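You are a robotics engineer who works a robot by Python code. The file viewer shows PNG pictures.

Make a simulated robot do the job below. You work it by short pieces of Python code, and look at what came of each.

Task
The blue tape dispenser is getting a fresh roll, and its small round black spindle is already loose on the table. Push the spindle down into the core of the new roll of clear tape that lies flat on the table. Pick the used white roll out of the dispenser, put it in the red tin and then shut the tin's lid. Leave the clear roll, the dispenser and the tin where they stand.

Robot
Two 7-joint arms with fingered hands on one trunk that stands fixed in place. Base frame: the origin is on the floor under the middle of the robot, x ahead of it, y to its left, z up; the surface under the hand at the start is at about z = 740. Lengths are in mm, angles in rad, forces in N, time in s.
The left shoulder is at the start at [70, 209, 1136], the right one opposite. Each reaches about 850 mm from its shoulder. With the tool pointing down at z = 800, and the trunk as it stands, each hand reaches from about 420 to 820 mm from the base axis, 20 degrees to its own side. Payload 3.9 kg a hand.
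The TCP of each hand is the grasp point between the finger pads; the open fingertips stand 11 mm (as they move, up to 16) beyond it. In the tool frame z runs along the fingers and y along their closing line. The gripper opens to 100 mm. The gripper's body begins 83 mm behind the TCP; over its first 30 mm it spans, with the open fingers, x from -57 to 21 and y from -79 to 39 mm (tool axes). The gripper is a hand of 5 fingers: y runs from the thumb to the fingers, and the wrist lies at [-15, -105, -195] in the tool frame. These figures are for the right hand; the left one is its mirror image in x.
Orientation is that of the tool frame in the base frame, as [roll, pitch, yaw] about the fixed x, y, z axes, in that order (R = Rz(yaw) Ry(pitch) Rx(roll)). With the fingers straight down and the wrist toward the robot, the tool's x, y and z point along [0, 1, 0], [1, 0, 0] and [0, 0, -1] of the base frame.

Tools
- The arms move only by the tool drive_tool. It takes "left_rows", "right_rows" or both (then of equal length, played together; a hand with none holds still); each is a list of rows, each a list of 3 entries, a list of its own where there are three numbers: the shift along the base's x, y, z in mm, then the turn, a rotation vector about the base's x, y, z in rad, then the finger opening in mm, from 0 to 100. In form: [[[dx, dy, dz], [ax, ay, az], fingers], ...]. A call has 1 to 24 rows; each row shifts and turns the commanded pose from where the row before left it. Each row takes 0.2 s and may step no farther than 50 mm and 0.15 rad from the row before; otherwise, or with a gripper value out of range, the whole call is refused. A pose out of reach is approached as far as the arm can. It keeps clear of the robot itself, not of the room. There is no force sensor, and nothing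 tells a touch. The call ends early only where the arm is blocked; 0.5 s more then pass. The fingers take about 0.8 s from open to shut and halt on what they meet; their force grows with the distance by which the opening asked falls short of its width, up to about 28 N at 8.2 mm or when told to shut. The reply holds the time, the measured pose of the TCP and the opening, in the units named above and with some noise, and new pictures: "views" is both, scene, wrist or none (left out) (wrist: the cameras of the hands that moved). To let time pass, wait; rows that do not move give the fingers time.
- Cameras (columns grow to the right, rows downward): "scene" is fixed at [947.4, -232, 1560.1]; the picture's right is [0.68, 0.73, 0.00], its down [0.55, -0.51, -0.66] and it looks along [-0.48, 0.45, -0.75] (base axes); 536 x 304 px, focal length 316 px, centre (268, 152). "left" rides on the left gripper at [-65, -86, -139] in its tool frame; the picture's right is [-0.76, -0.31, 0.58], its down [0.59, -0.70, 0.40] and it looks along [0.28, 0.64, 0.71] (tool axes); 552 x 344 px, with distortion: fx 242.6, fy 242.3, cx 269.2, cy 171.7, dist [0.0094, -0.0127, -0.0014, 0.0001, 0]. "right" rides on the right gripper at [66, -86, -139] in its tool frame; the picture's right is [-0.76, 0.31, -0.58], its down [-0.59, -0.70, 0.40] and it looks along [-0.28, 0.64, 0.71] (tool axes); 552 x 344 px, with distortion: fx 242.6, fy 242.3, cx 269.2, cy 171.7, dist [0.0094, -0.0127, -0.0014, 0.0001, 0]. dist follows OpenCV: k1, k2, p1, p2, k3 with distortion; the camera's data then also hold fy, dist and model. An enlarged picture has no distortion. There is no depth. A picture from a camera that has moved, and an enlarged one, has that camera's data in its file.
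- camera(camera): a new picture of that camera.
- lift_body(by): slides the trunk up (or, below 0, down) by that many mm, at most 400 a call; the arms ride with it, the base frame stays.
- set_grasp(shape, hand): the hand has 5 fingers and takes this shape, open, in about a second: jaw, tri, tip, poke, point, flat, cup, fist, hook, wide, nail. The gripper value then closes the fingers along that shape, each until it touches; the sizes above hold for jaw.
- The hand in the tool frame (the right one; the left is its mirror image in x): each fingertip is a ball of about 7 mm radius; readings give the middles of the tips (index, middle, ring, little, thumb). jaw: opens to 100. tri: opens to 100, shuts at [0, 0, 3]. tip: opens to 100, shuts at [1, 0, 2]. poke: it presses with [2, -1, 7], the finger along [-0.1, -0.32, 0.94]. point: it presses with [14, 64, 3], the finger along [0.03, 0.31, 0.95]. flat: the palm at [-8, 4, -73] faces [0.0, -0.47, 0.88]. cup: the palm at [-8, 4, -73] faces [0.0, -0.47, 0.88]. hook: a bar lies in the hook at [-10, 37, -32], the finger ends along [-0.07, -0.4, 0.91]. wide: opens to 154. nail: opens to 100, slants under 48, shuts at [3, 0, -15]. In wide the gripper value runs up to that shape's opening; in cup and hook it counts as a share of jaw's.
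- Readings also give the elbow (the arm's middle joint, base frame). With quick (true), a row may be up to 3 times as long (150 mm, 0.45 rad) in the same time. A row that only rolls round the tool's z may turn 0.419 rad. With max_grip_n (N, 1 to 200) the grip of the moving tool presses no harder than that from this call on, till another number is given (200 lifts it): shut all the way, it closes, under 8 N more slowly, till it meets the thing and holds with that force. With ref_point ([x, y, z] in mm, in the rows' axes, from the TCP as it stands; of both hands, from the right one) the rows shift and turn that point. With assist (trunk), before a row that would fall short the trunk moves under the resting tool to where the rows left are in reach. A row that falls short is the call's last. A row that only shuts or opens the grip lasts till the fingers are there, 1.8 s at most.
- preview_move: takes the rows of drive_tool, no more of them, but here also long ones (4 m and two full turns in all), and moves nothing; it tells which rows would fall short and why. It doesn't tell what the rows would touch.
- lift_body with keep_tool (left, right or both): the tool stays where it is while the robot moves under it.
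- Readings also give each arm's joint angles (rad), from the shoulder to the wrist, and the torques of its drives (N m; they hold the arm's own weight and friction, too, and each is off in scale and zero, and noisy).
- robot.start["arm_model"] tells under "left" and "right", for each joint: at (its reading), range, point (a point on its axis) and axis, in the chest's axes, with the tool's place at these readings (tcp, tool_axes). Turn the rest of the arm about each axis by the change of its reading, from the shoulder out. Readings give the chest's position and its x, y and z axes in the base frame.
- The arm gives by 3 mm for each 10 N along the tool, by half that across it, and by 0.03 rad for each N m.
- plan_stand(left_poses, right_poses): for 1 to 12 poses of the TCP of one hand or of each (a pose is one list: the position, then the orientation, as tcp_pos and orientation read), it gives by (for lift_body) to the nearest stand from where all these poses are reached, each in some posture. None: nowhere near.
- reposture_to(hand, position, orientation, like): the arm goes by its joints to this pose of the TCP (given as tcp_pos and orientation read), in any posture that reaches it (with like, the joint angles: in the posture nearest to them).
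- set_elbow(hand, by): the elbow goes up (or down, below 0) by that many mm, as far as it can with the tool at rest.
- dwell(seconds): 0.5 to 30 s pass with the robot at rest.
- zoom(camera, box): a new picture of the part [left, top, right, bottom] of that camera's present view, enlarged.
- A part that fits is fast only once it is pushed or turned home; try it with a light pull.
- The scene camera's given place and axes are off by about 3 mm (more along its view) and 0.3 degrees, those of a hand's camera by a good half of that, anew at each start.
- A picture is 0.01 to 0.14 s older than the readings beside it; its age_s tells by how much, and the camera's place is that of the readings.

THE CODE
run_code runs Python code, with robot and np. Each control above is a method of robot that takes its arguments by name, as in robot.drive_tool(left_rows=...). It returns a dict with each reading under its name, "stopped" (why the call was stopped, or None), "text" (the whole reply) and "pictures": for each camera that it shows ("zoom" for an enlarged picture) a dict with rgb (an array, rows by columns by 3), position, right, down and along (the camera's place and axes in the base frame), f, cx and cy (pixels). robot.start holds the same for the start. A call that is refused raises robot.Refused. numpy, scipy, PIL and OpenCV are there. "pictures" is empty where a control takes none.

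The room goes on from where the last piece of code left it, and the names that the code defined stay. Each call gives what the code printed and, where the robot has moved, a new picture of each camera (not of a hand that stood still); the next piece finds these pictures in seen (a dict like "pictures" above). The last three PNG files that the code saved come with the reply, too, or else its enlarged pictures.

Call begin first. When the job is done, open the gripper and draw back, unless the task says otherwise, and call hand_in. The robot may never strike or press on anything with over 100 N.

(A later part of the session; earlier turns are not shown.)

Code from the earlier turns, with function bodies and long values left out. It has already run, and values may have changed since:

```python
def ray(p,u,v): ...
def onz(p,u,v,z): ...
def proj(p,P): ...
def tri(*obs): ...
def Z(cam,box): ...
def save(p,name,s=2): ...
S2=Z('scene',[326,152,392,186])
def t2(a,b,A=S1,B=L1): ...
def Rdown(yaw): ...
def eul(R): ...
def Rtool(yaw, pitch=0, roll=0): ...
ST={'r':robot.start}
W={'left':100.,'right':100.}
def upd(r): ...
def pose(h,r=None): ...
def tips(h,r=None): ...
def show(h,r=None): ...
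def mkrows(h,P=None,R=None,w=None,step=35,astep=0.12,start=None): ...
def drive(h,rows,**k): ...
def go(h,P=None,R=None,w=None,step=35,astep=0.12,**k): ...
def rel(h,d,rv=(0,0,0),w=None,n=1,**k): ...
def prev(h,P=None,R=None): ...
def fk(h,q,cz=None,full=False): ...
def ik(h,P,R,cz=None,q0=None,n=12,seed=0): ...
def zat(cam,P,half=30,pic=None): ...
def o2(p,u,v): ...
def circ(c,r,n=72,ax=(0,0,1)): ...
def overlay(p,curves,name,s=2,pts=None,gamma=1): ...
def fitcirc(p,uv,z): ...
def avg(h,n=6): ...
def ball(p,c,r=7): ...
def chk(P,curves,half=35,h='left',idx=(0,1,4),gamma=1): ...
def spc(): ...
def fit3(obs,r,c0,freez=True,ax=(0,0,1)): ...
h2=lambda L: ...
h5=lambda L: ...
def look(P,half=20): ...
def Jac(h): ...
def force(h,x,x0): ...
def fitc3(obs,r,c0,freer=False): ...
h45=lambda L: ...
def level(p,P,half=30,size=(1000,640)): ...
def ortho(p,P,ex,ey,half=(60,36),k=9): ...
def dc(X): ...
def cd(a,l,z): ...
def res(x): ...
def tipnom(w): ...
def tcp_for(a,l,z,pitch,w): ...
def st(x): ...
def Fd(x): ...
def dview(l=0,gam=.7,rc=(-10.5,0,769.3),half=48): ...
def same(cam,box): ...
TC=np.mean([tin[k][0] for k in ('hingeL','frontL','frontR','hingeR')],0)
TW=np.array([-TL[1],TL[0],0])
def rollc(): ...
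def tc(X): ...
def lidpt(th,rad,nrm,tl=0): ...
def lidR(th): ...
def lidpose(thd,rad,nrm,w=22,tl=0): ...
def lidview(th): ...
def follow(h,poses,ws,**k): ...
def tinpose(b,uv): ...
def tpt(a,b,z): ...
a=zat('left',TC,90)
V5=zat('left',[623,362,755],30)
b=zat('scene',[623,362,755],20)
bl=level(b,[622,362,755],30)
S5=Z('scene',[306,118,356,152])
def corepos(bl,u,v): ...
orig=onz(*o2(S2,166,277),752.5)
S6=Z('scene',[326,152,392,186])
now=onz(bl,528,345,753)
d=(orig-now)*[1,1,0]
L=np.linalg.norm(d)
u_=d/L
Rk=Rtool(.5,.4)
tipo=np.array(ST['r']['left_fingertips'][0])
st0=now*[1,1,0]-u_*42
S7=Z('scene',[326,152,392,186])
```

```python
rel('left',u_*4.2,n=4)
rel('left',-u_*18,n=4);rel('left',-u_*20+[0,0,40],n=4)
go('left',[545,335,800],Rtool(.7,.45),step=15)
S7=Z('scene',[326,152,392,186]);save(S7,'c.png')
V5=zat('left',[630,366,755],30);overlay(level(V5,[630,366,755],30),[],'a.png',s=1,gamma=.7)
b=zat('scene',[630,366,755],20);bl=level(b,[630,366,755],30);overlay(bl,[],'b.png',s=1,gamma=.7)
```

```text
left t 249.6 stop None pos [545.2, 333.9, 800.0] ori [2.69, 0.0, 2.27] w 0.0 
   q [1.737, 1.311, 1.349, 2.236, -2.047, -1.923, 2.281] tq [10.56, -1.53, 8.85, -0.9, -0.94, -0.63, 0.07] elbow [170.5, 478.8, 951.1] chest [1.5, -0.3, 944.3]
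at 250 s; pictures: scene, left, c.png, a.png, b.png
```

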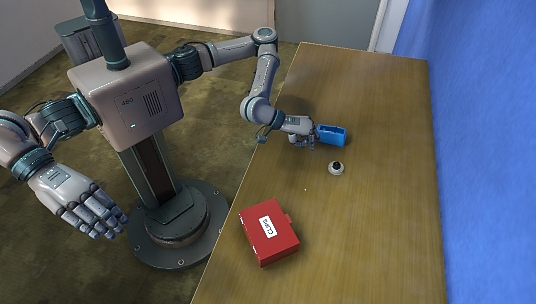

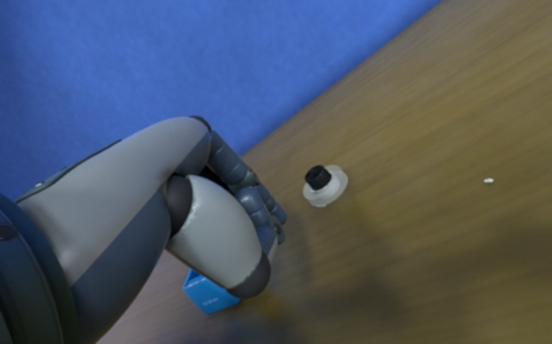

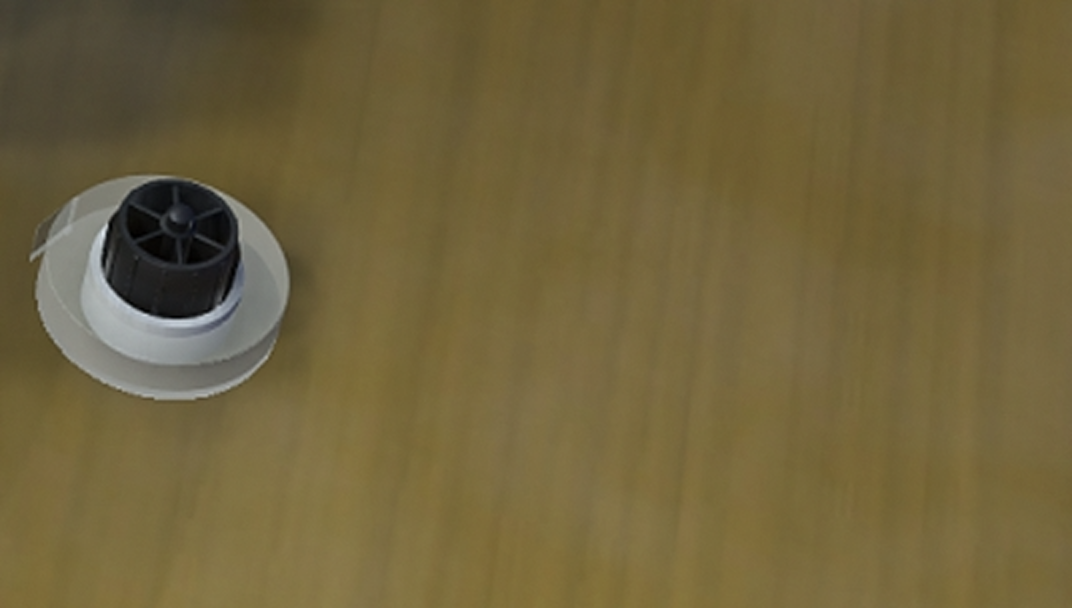

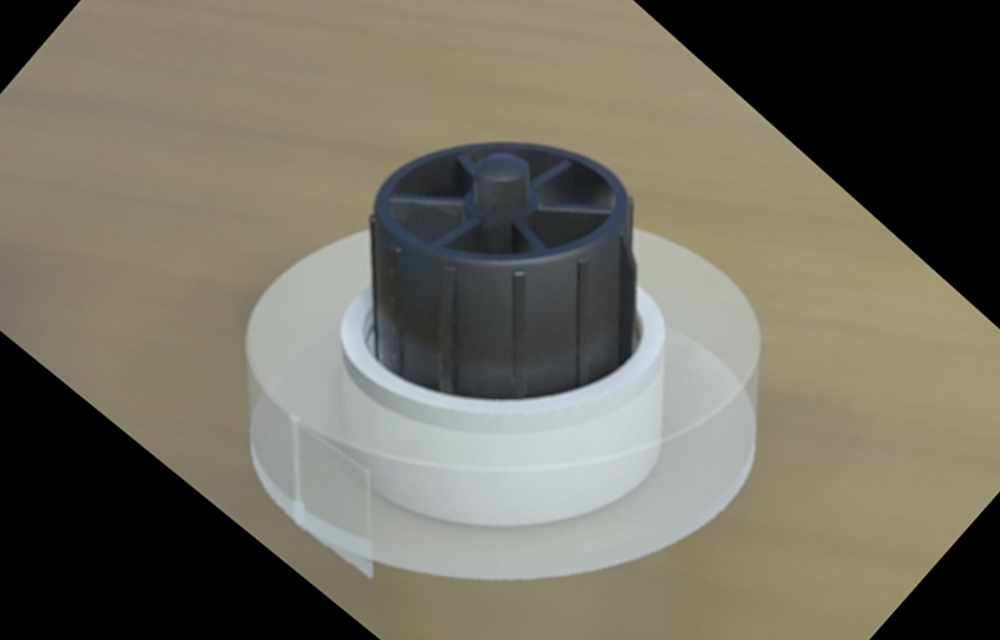

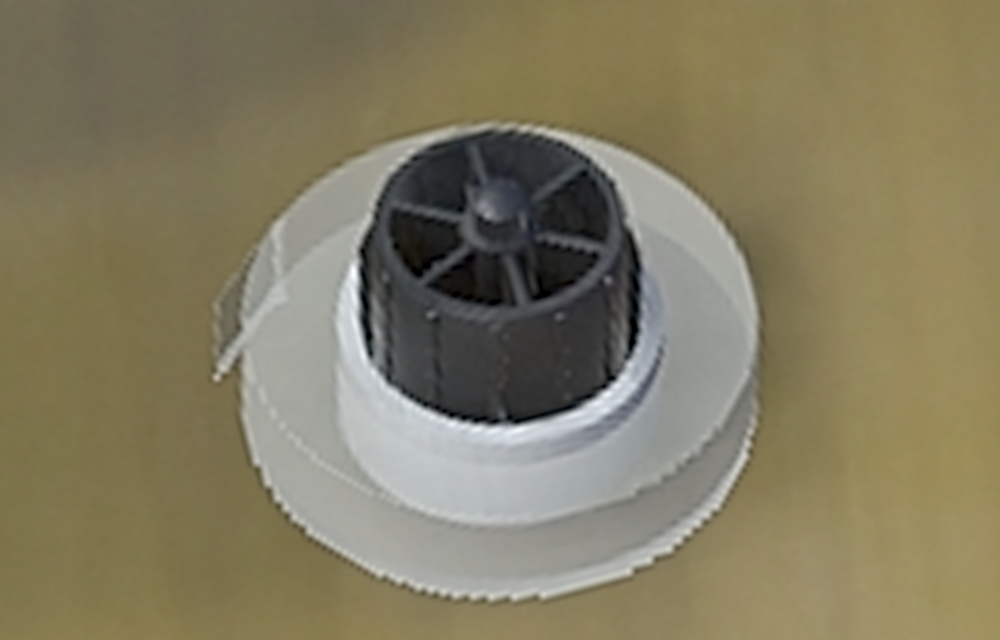

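```python
V5l=level(V5,[630,366,755],30)
print('spindle top',tri((V5l,502,202),(bl,499,222)),'pin',tri((V5l,502,166),(bl,499,199)),'core top',tri((V5l,503,337),(bl,500,331)))
go('left',[520,370,930],Rtool(.4,.2),step=25)
r=upd(robot.set_grasp(shape='jaw',hand='left'));W['left']=100
drive('left',[[[0,0,0],[0,0,0],100]]*3,max_grip_n=200)
r=upd(robot.lift_body(by=150));r=upd(robot.dwell(seconds=3));show('left');show('right')
F1=Z('scene',[305,115,395,185]);F2=Z('scene',[215,180,325,275]);save(F1,'a.png');save(F2,'b.png')
```

```text
spindle top (array([629.804, 366.078, 768.072]), [0.57, 0.57]) pin (array([629.861, 366.003, 771.671]), [0.43, 0.43]) core top (array([630.069, 365.827, 753.344]), [0.18, 0.18])
left t 251.2 stop None pos [521.6, 369.7, 930.9] ori [2.943, -0.004, 1.966] w 0.0 
   q [2.04, 1.484, 1.564, 2.079, -1.459, -1.766, 1.484] tq [9.5, -4.5, 8.78, -2.05, -0.74, 0.01, 0.06] elbow [117.5, 490.3, 969.4] chest [1.3, -0.3, 944.3]
left t 258.1 stop None pos [519.7, 369.6, 1081.2] ori [2.941, -0.006, 1.967] w 98.9 
   q [1.915, 1.487, 1.686, 2.084, -1.471, -1.772, 1.487] tq [9.31, -3.29, 8.8, -1.8, -0.72, 0.07, 0.01] elbow [119.5, 492.9, 1119.2] chest [1.0, 0.8, 1096.5]
right t 258.1 stop None pos [499.9, -250.2, 1160.2] ori [2.839, -0.003, 1.876] w 99.8 
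   q [2.279, 1.431, 1.513, 2.072, -1.114, -1.422, 0.826] tq [10.3, -4.47, 9.75, -3.59, 0.0, 0.72, 0.11] elbow [122.2, -489.4, 1141.8] chest [1.0, 0.8, 1096.5]
at 258 s; pictures: scene, right, left, a.png, b.png
```

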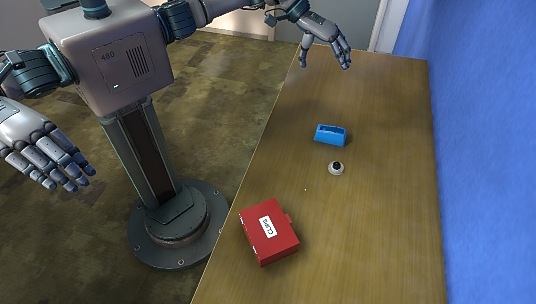

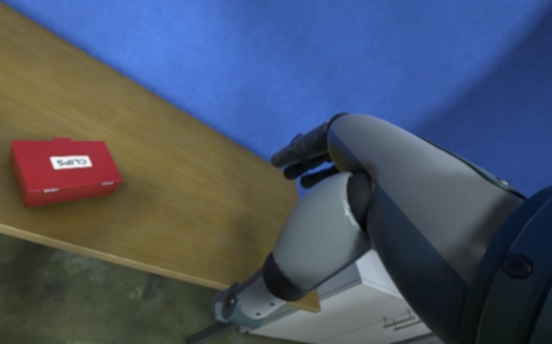

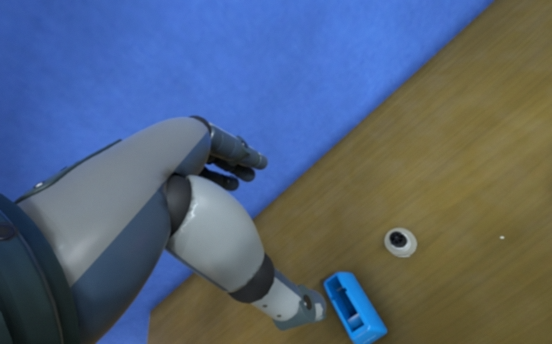

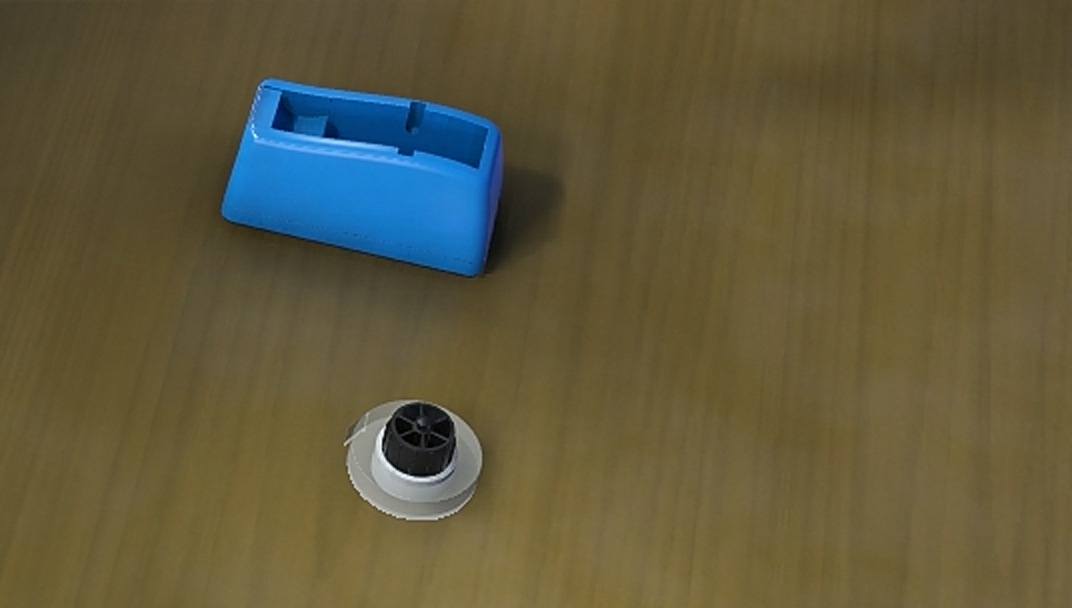

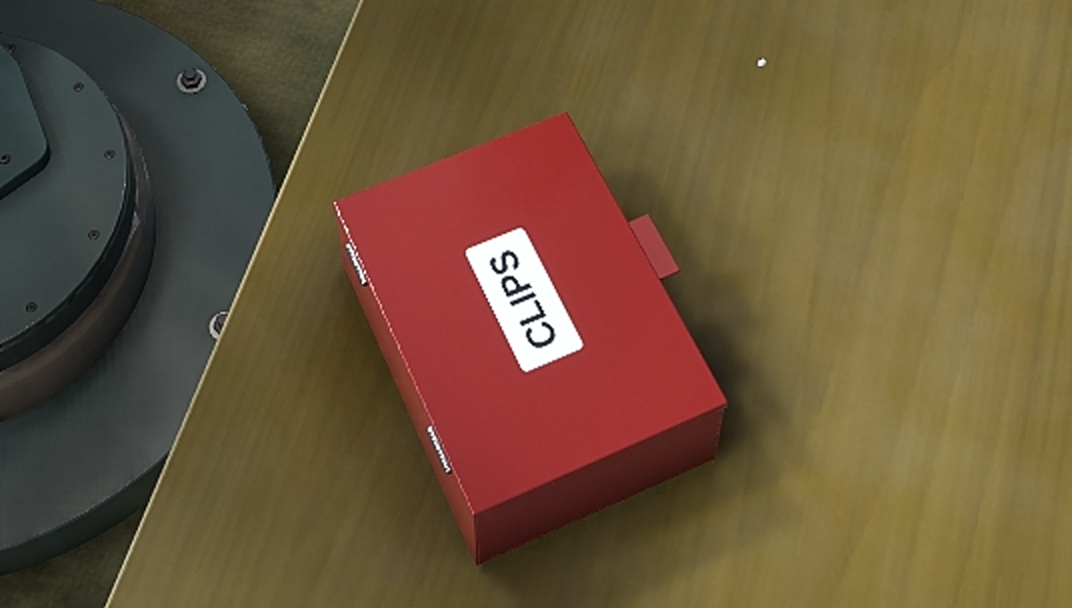

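Request:
hand_in()

```text
Handed in.
```

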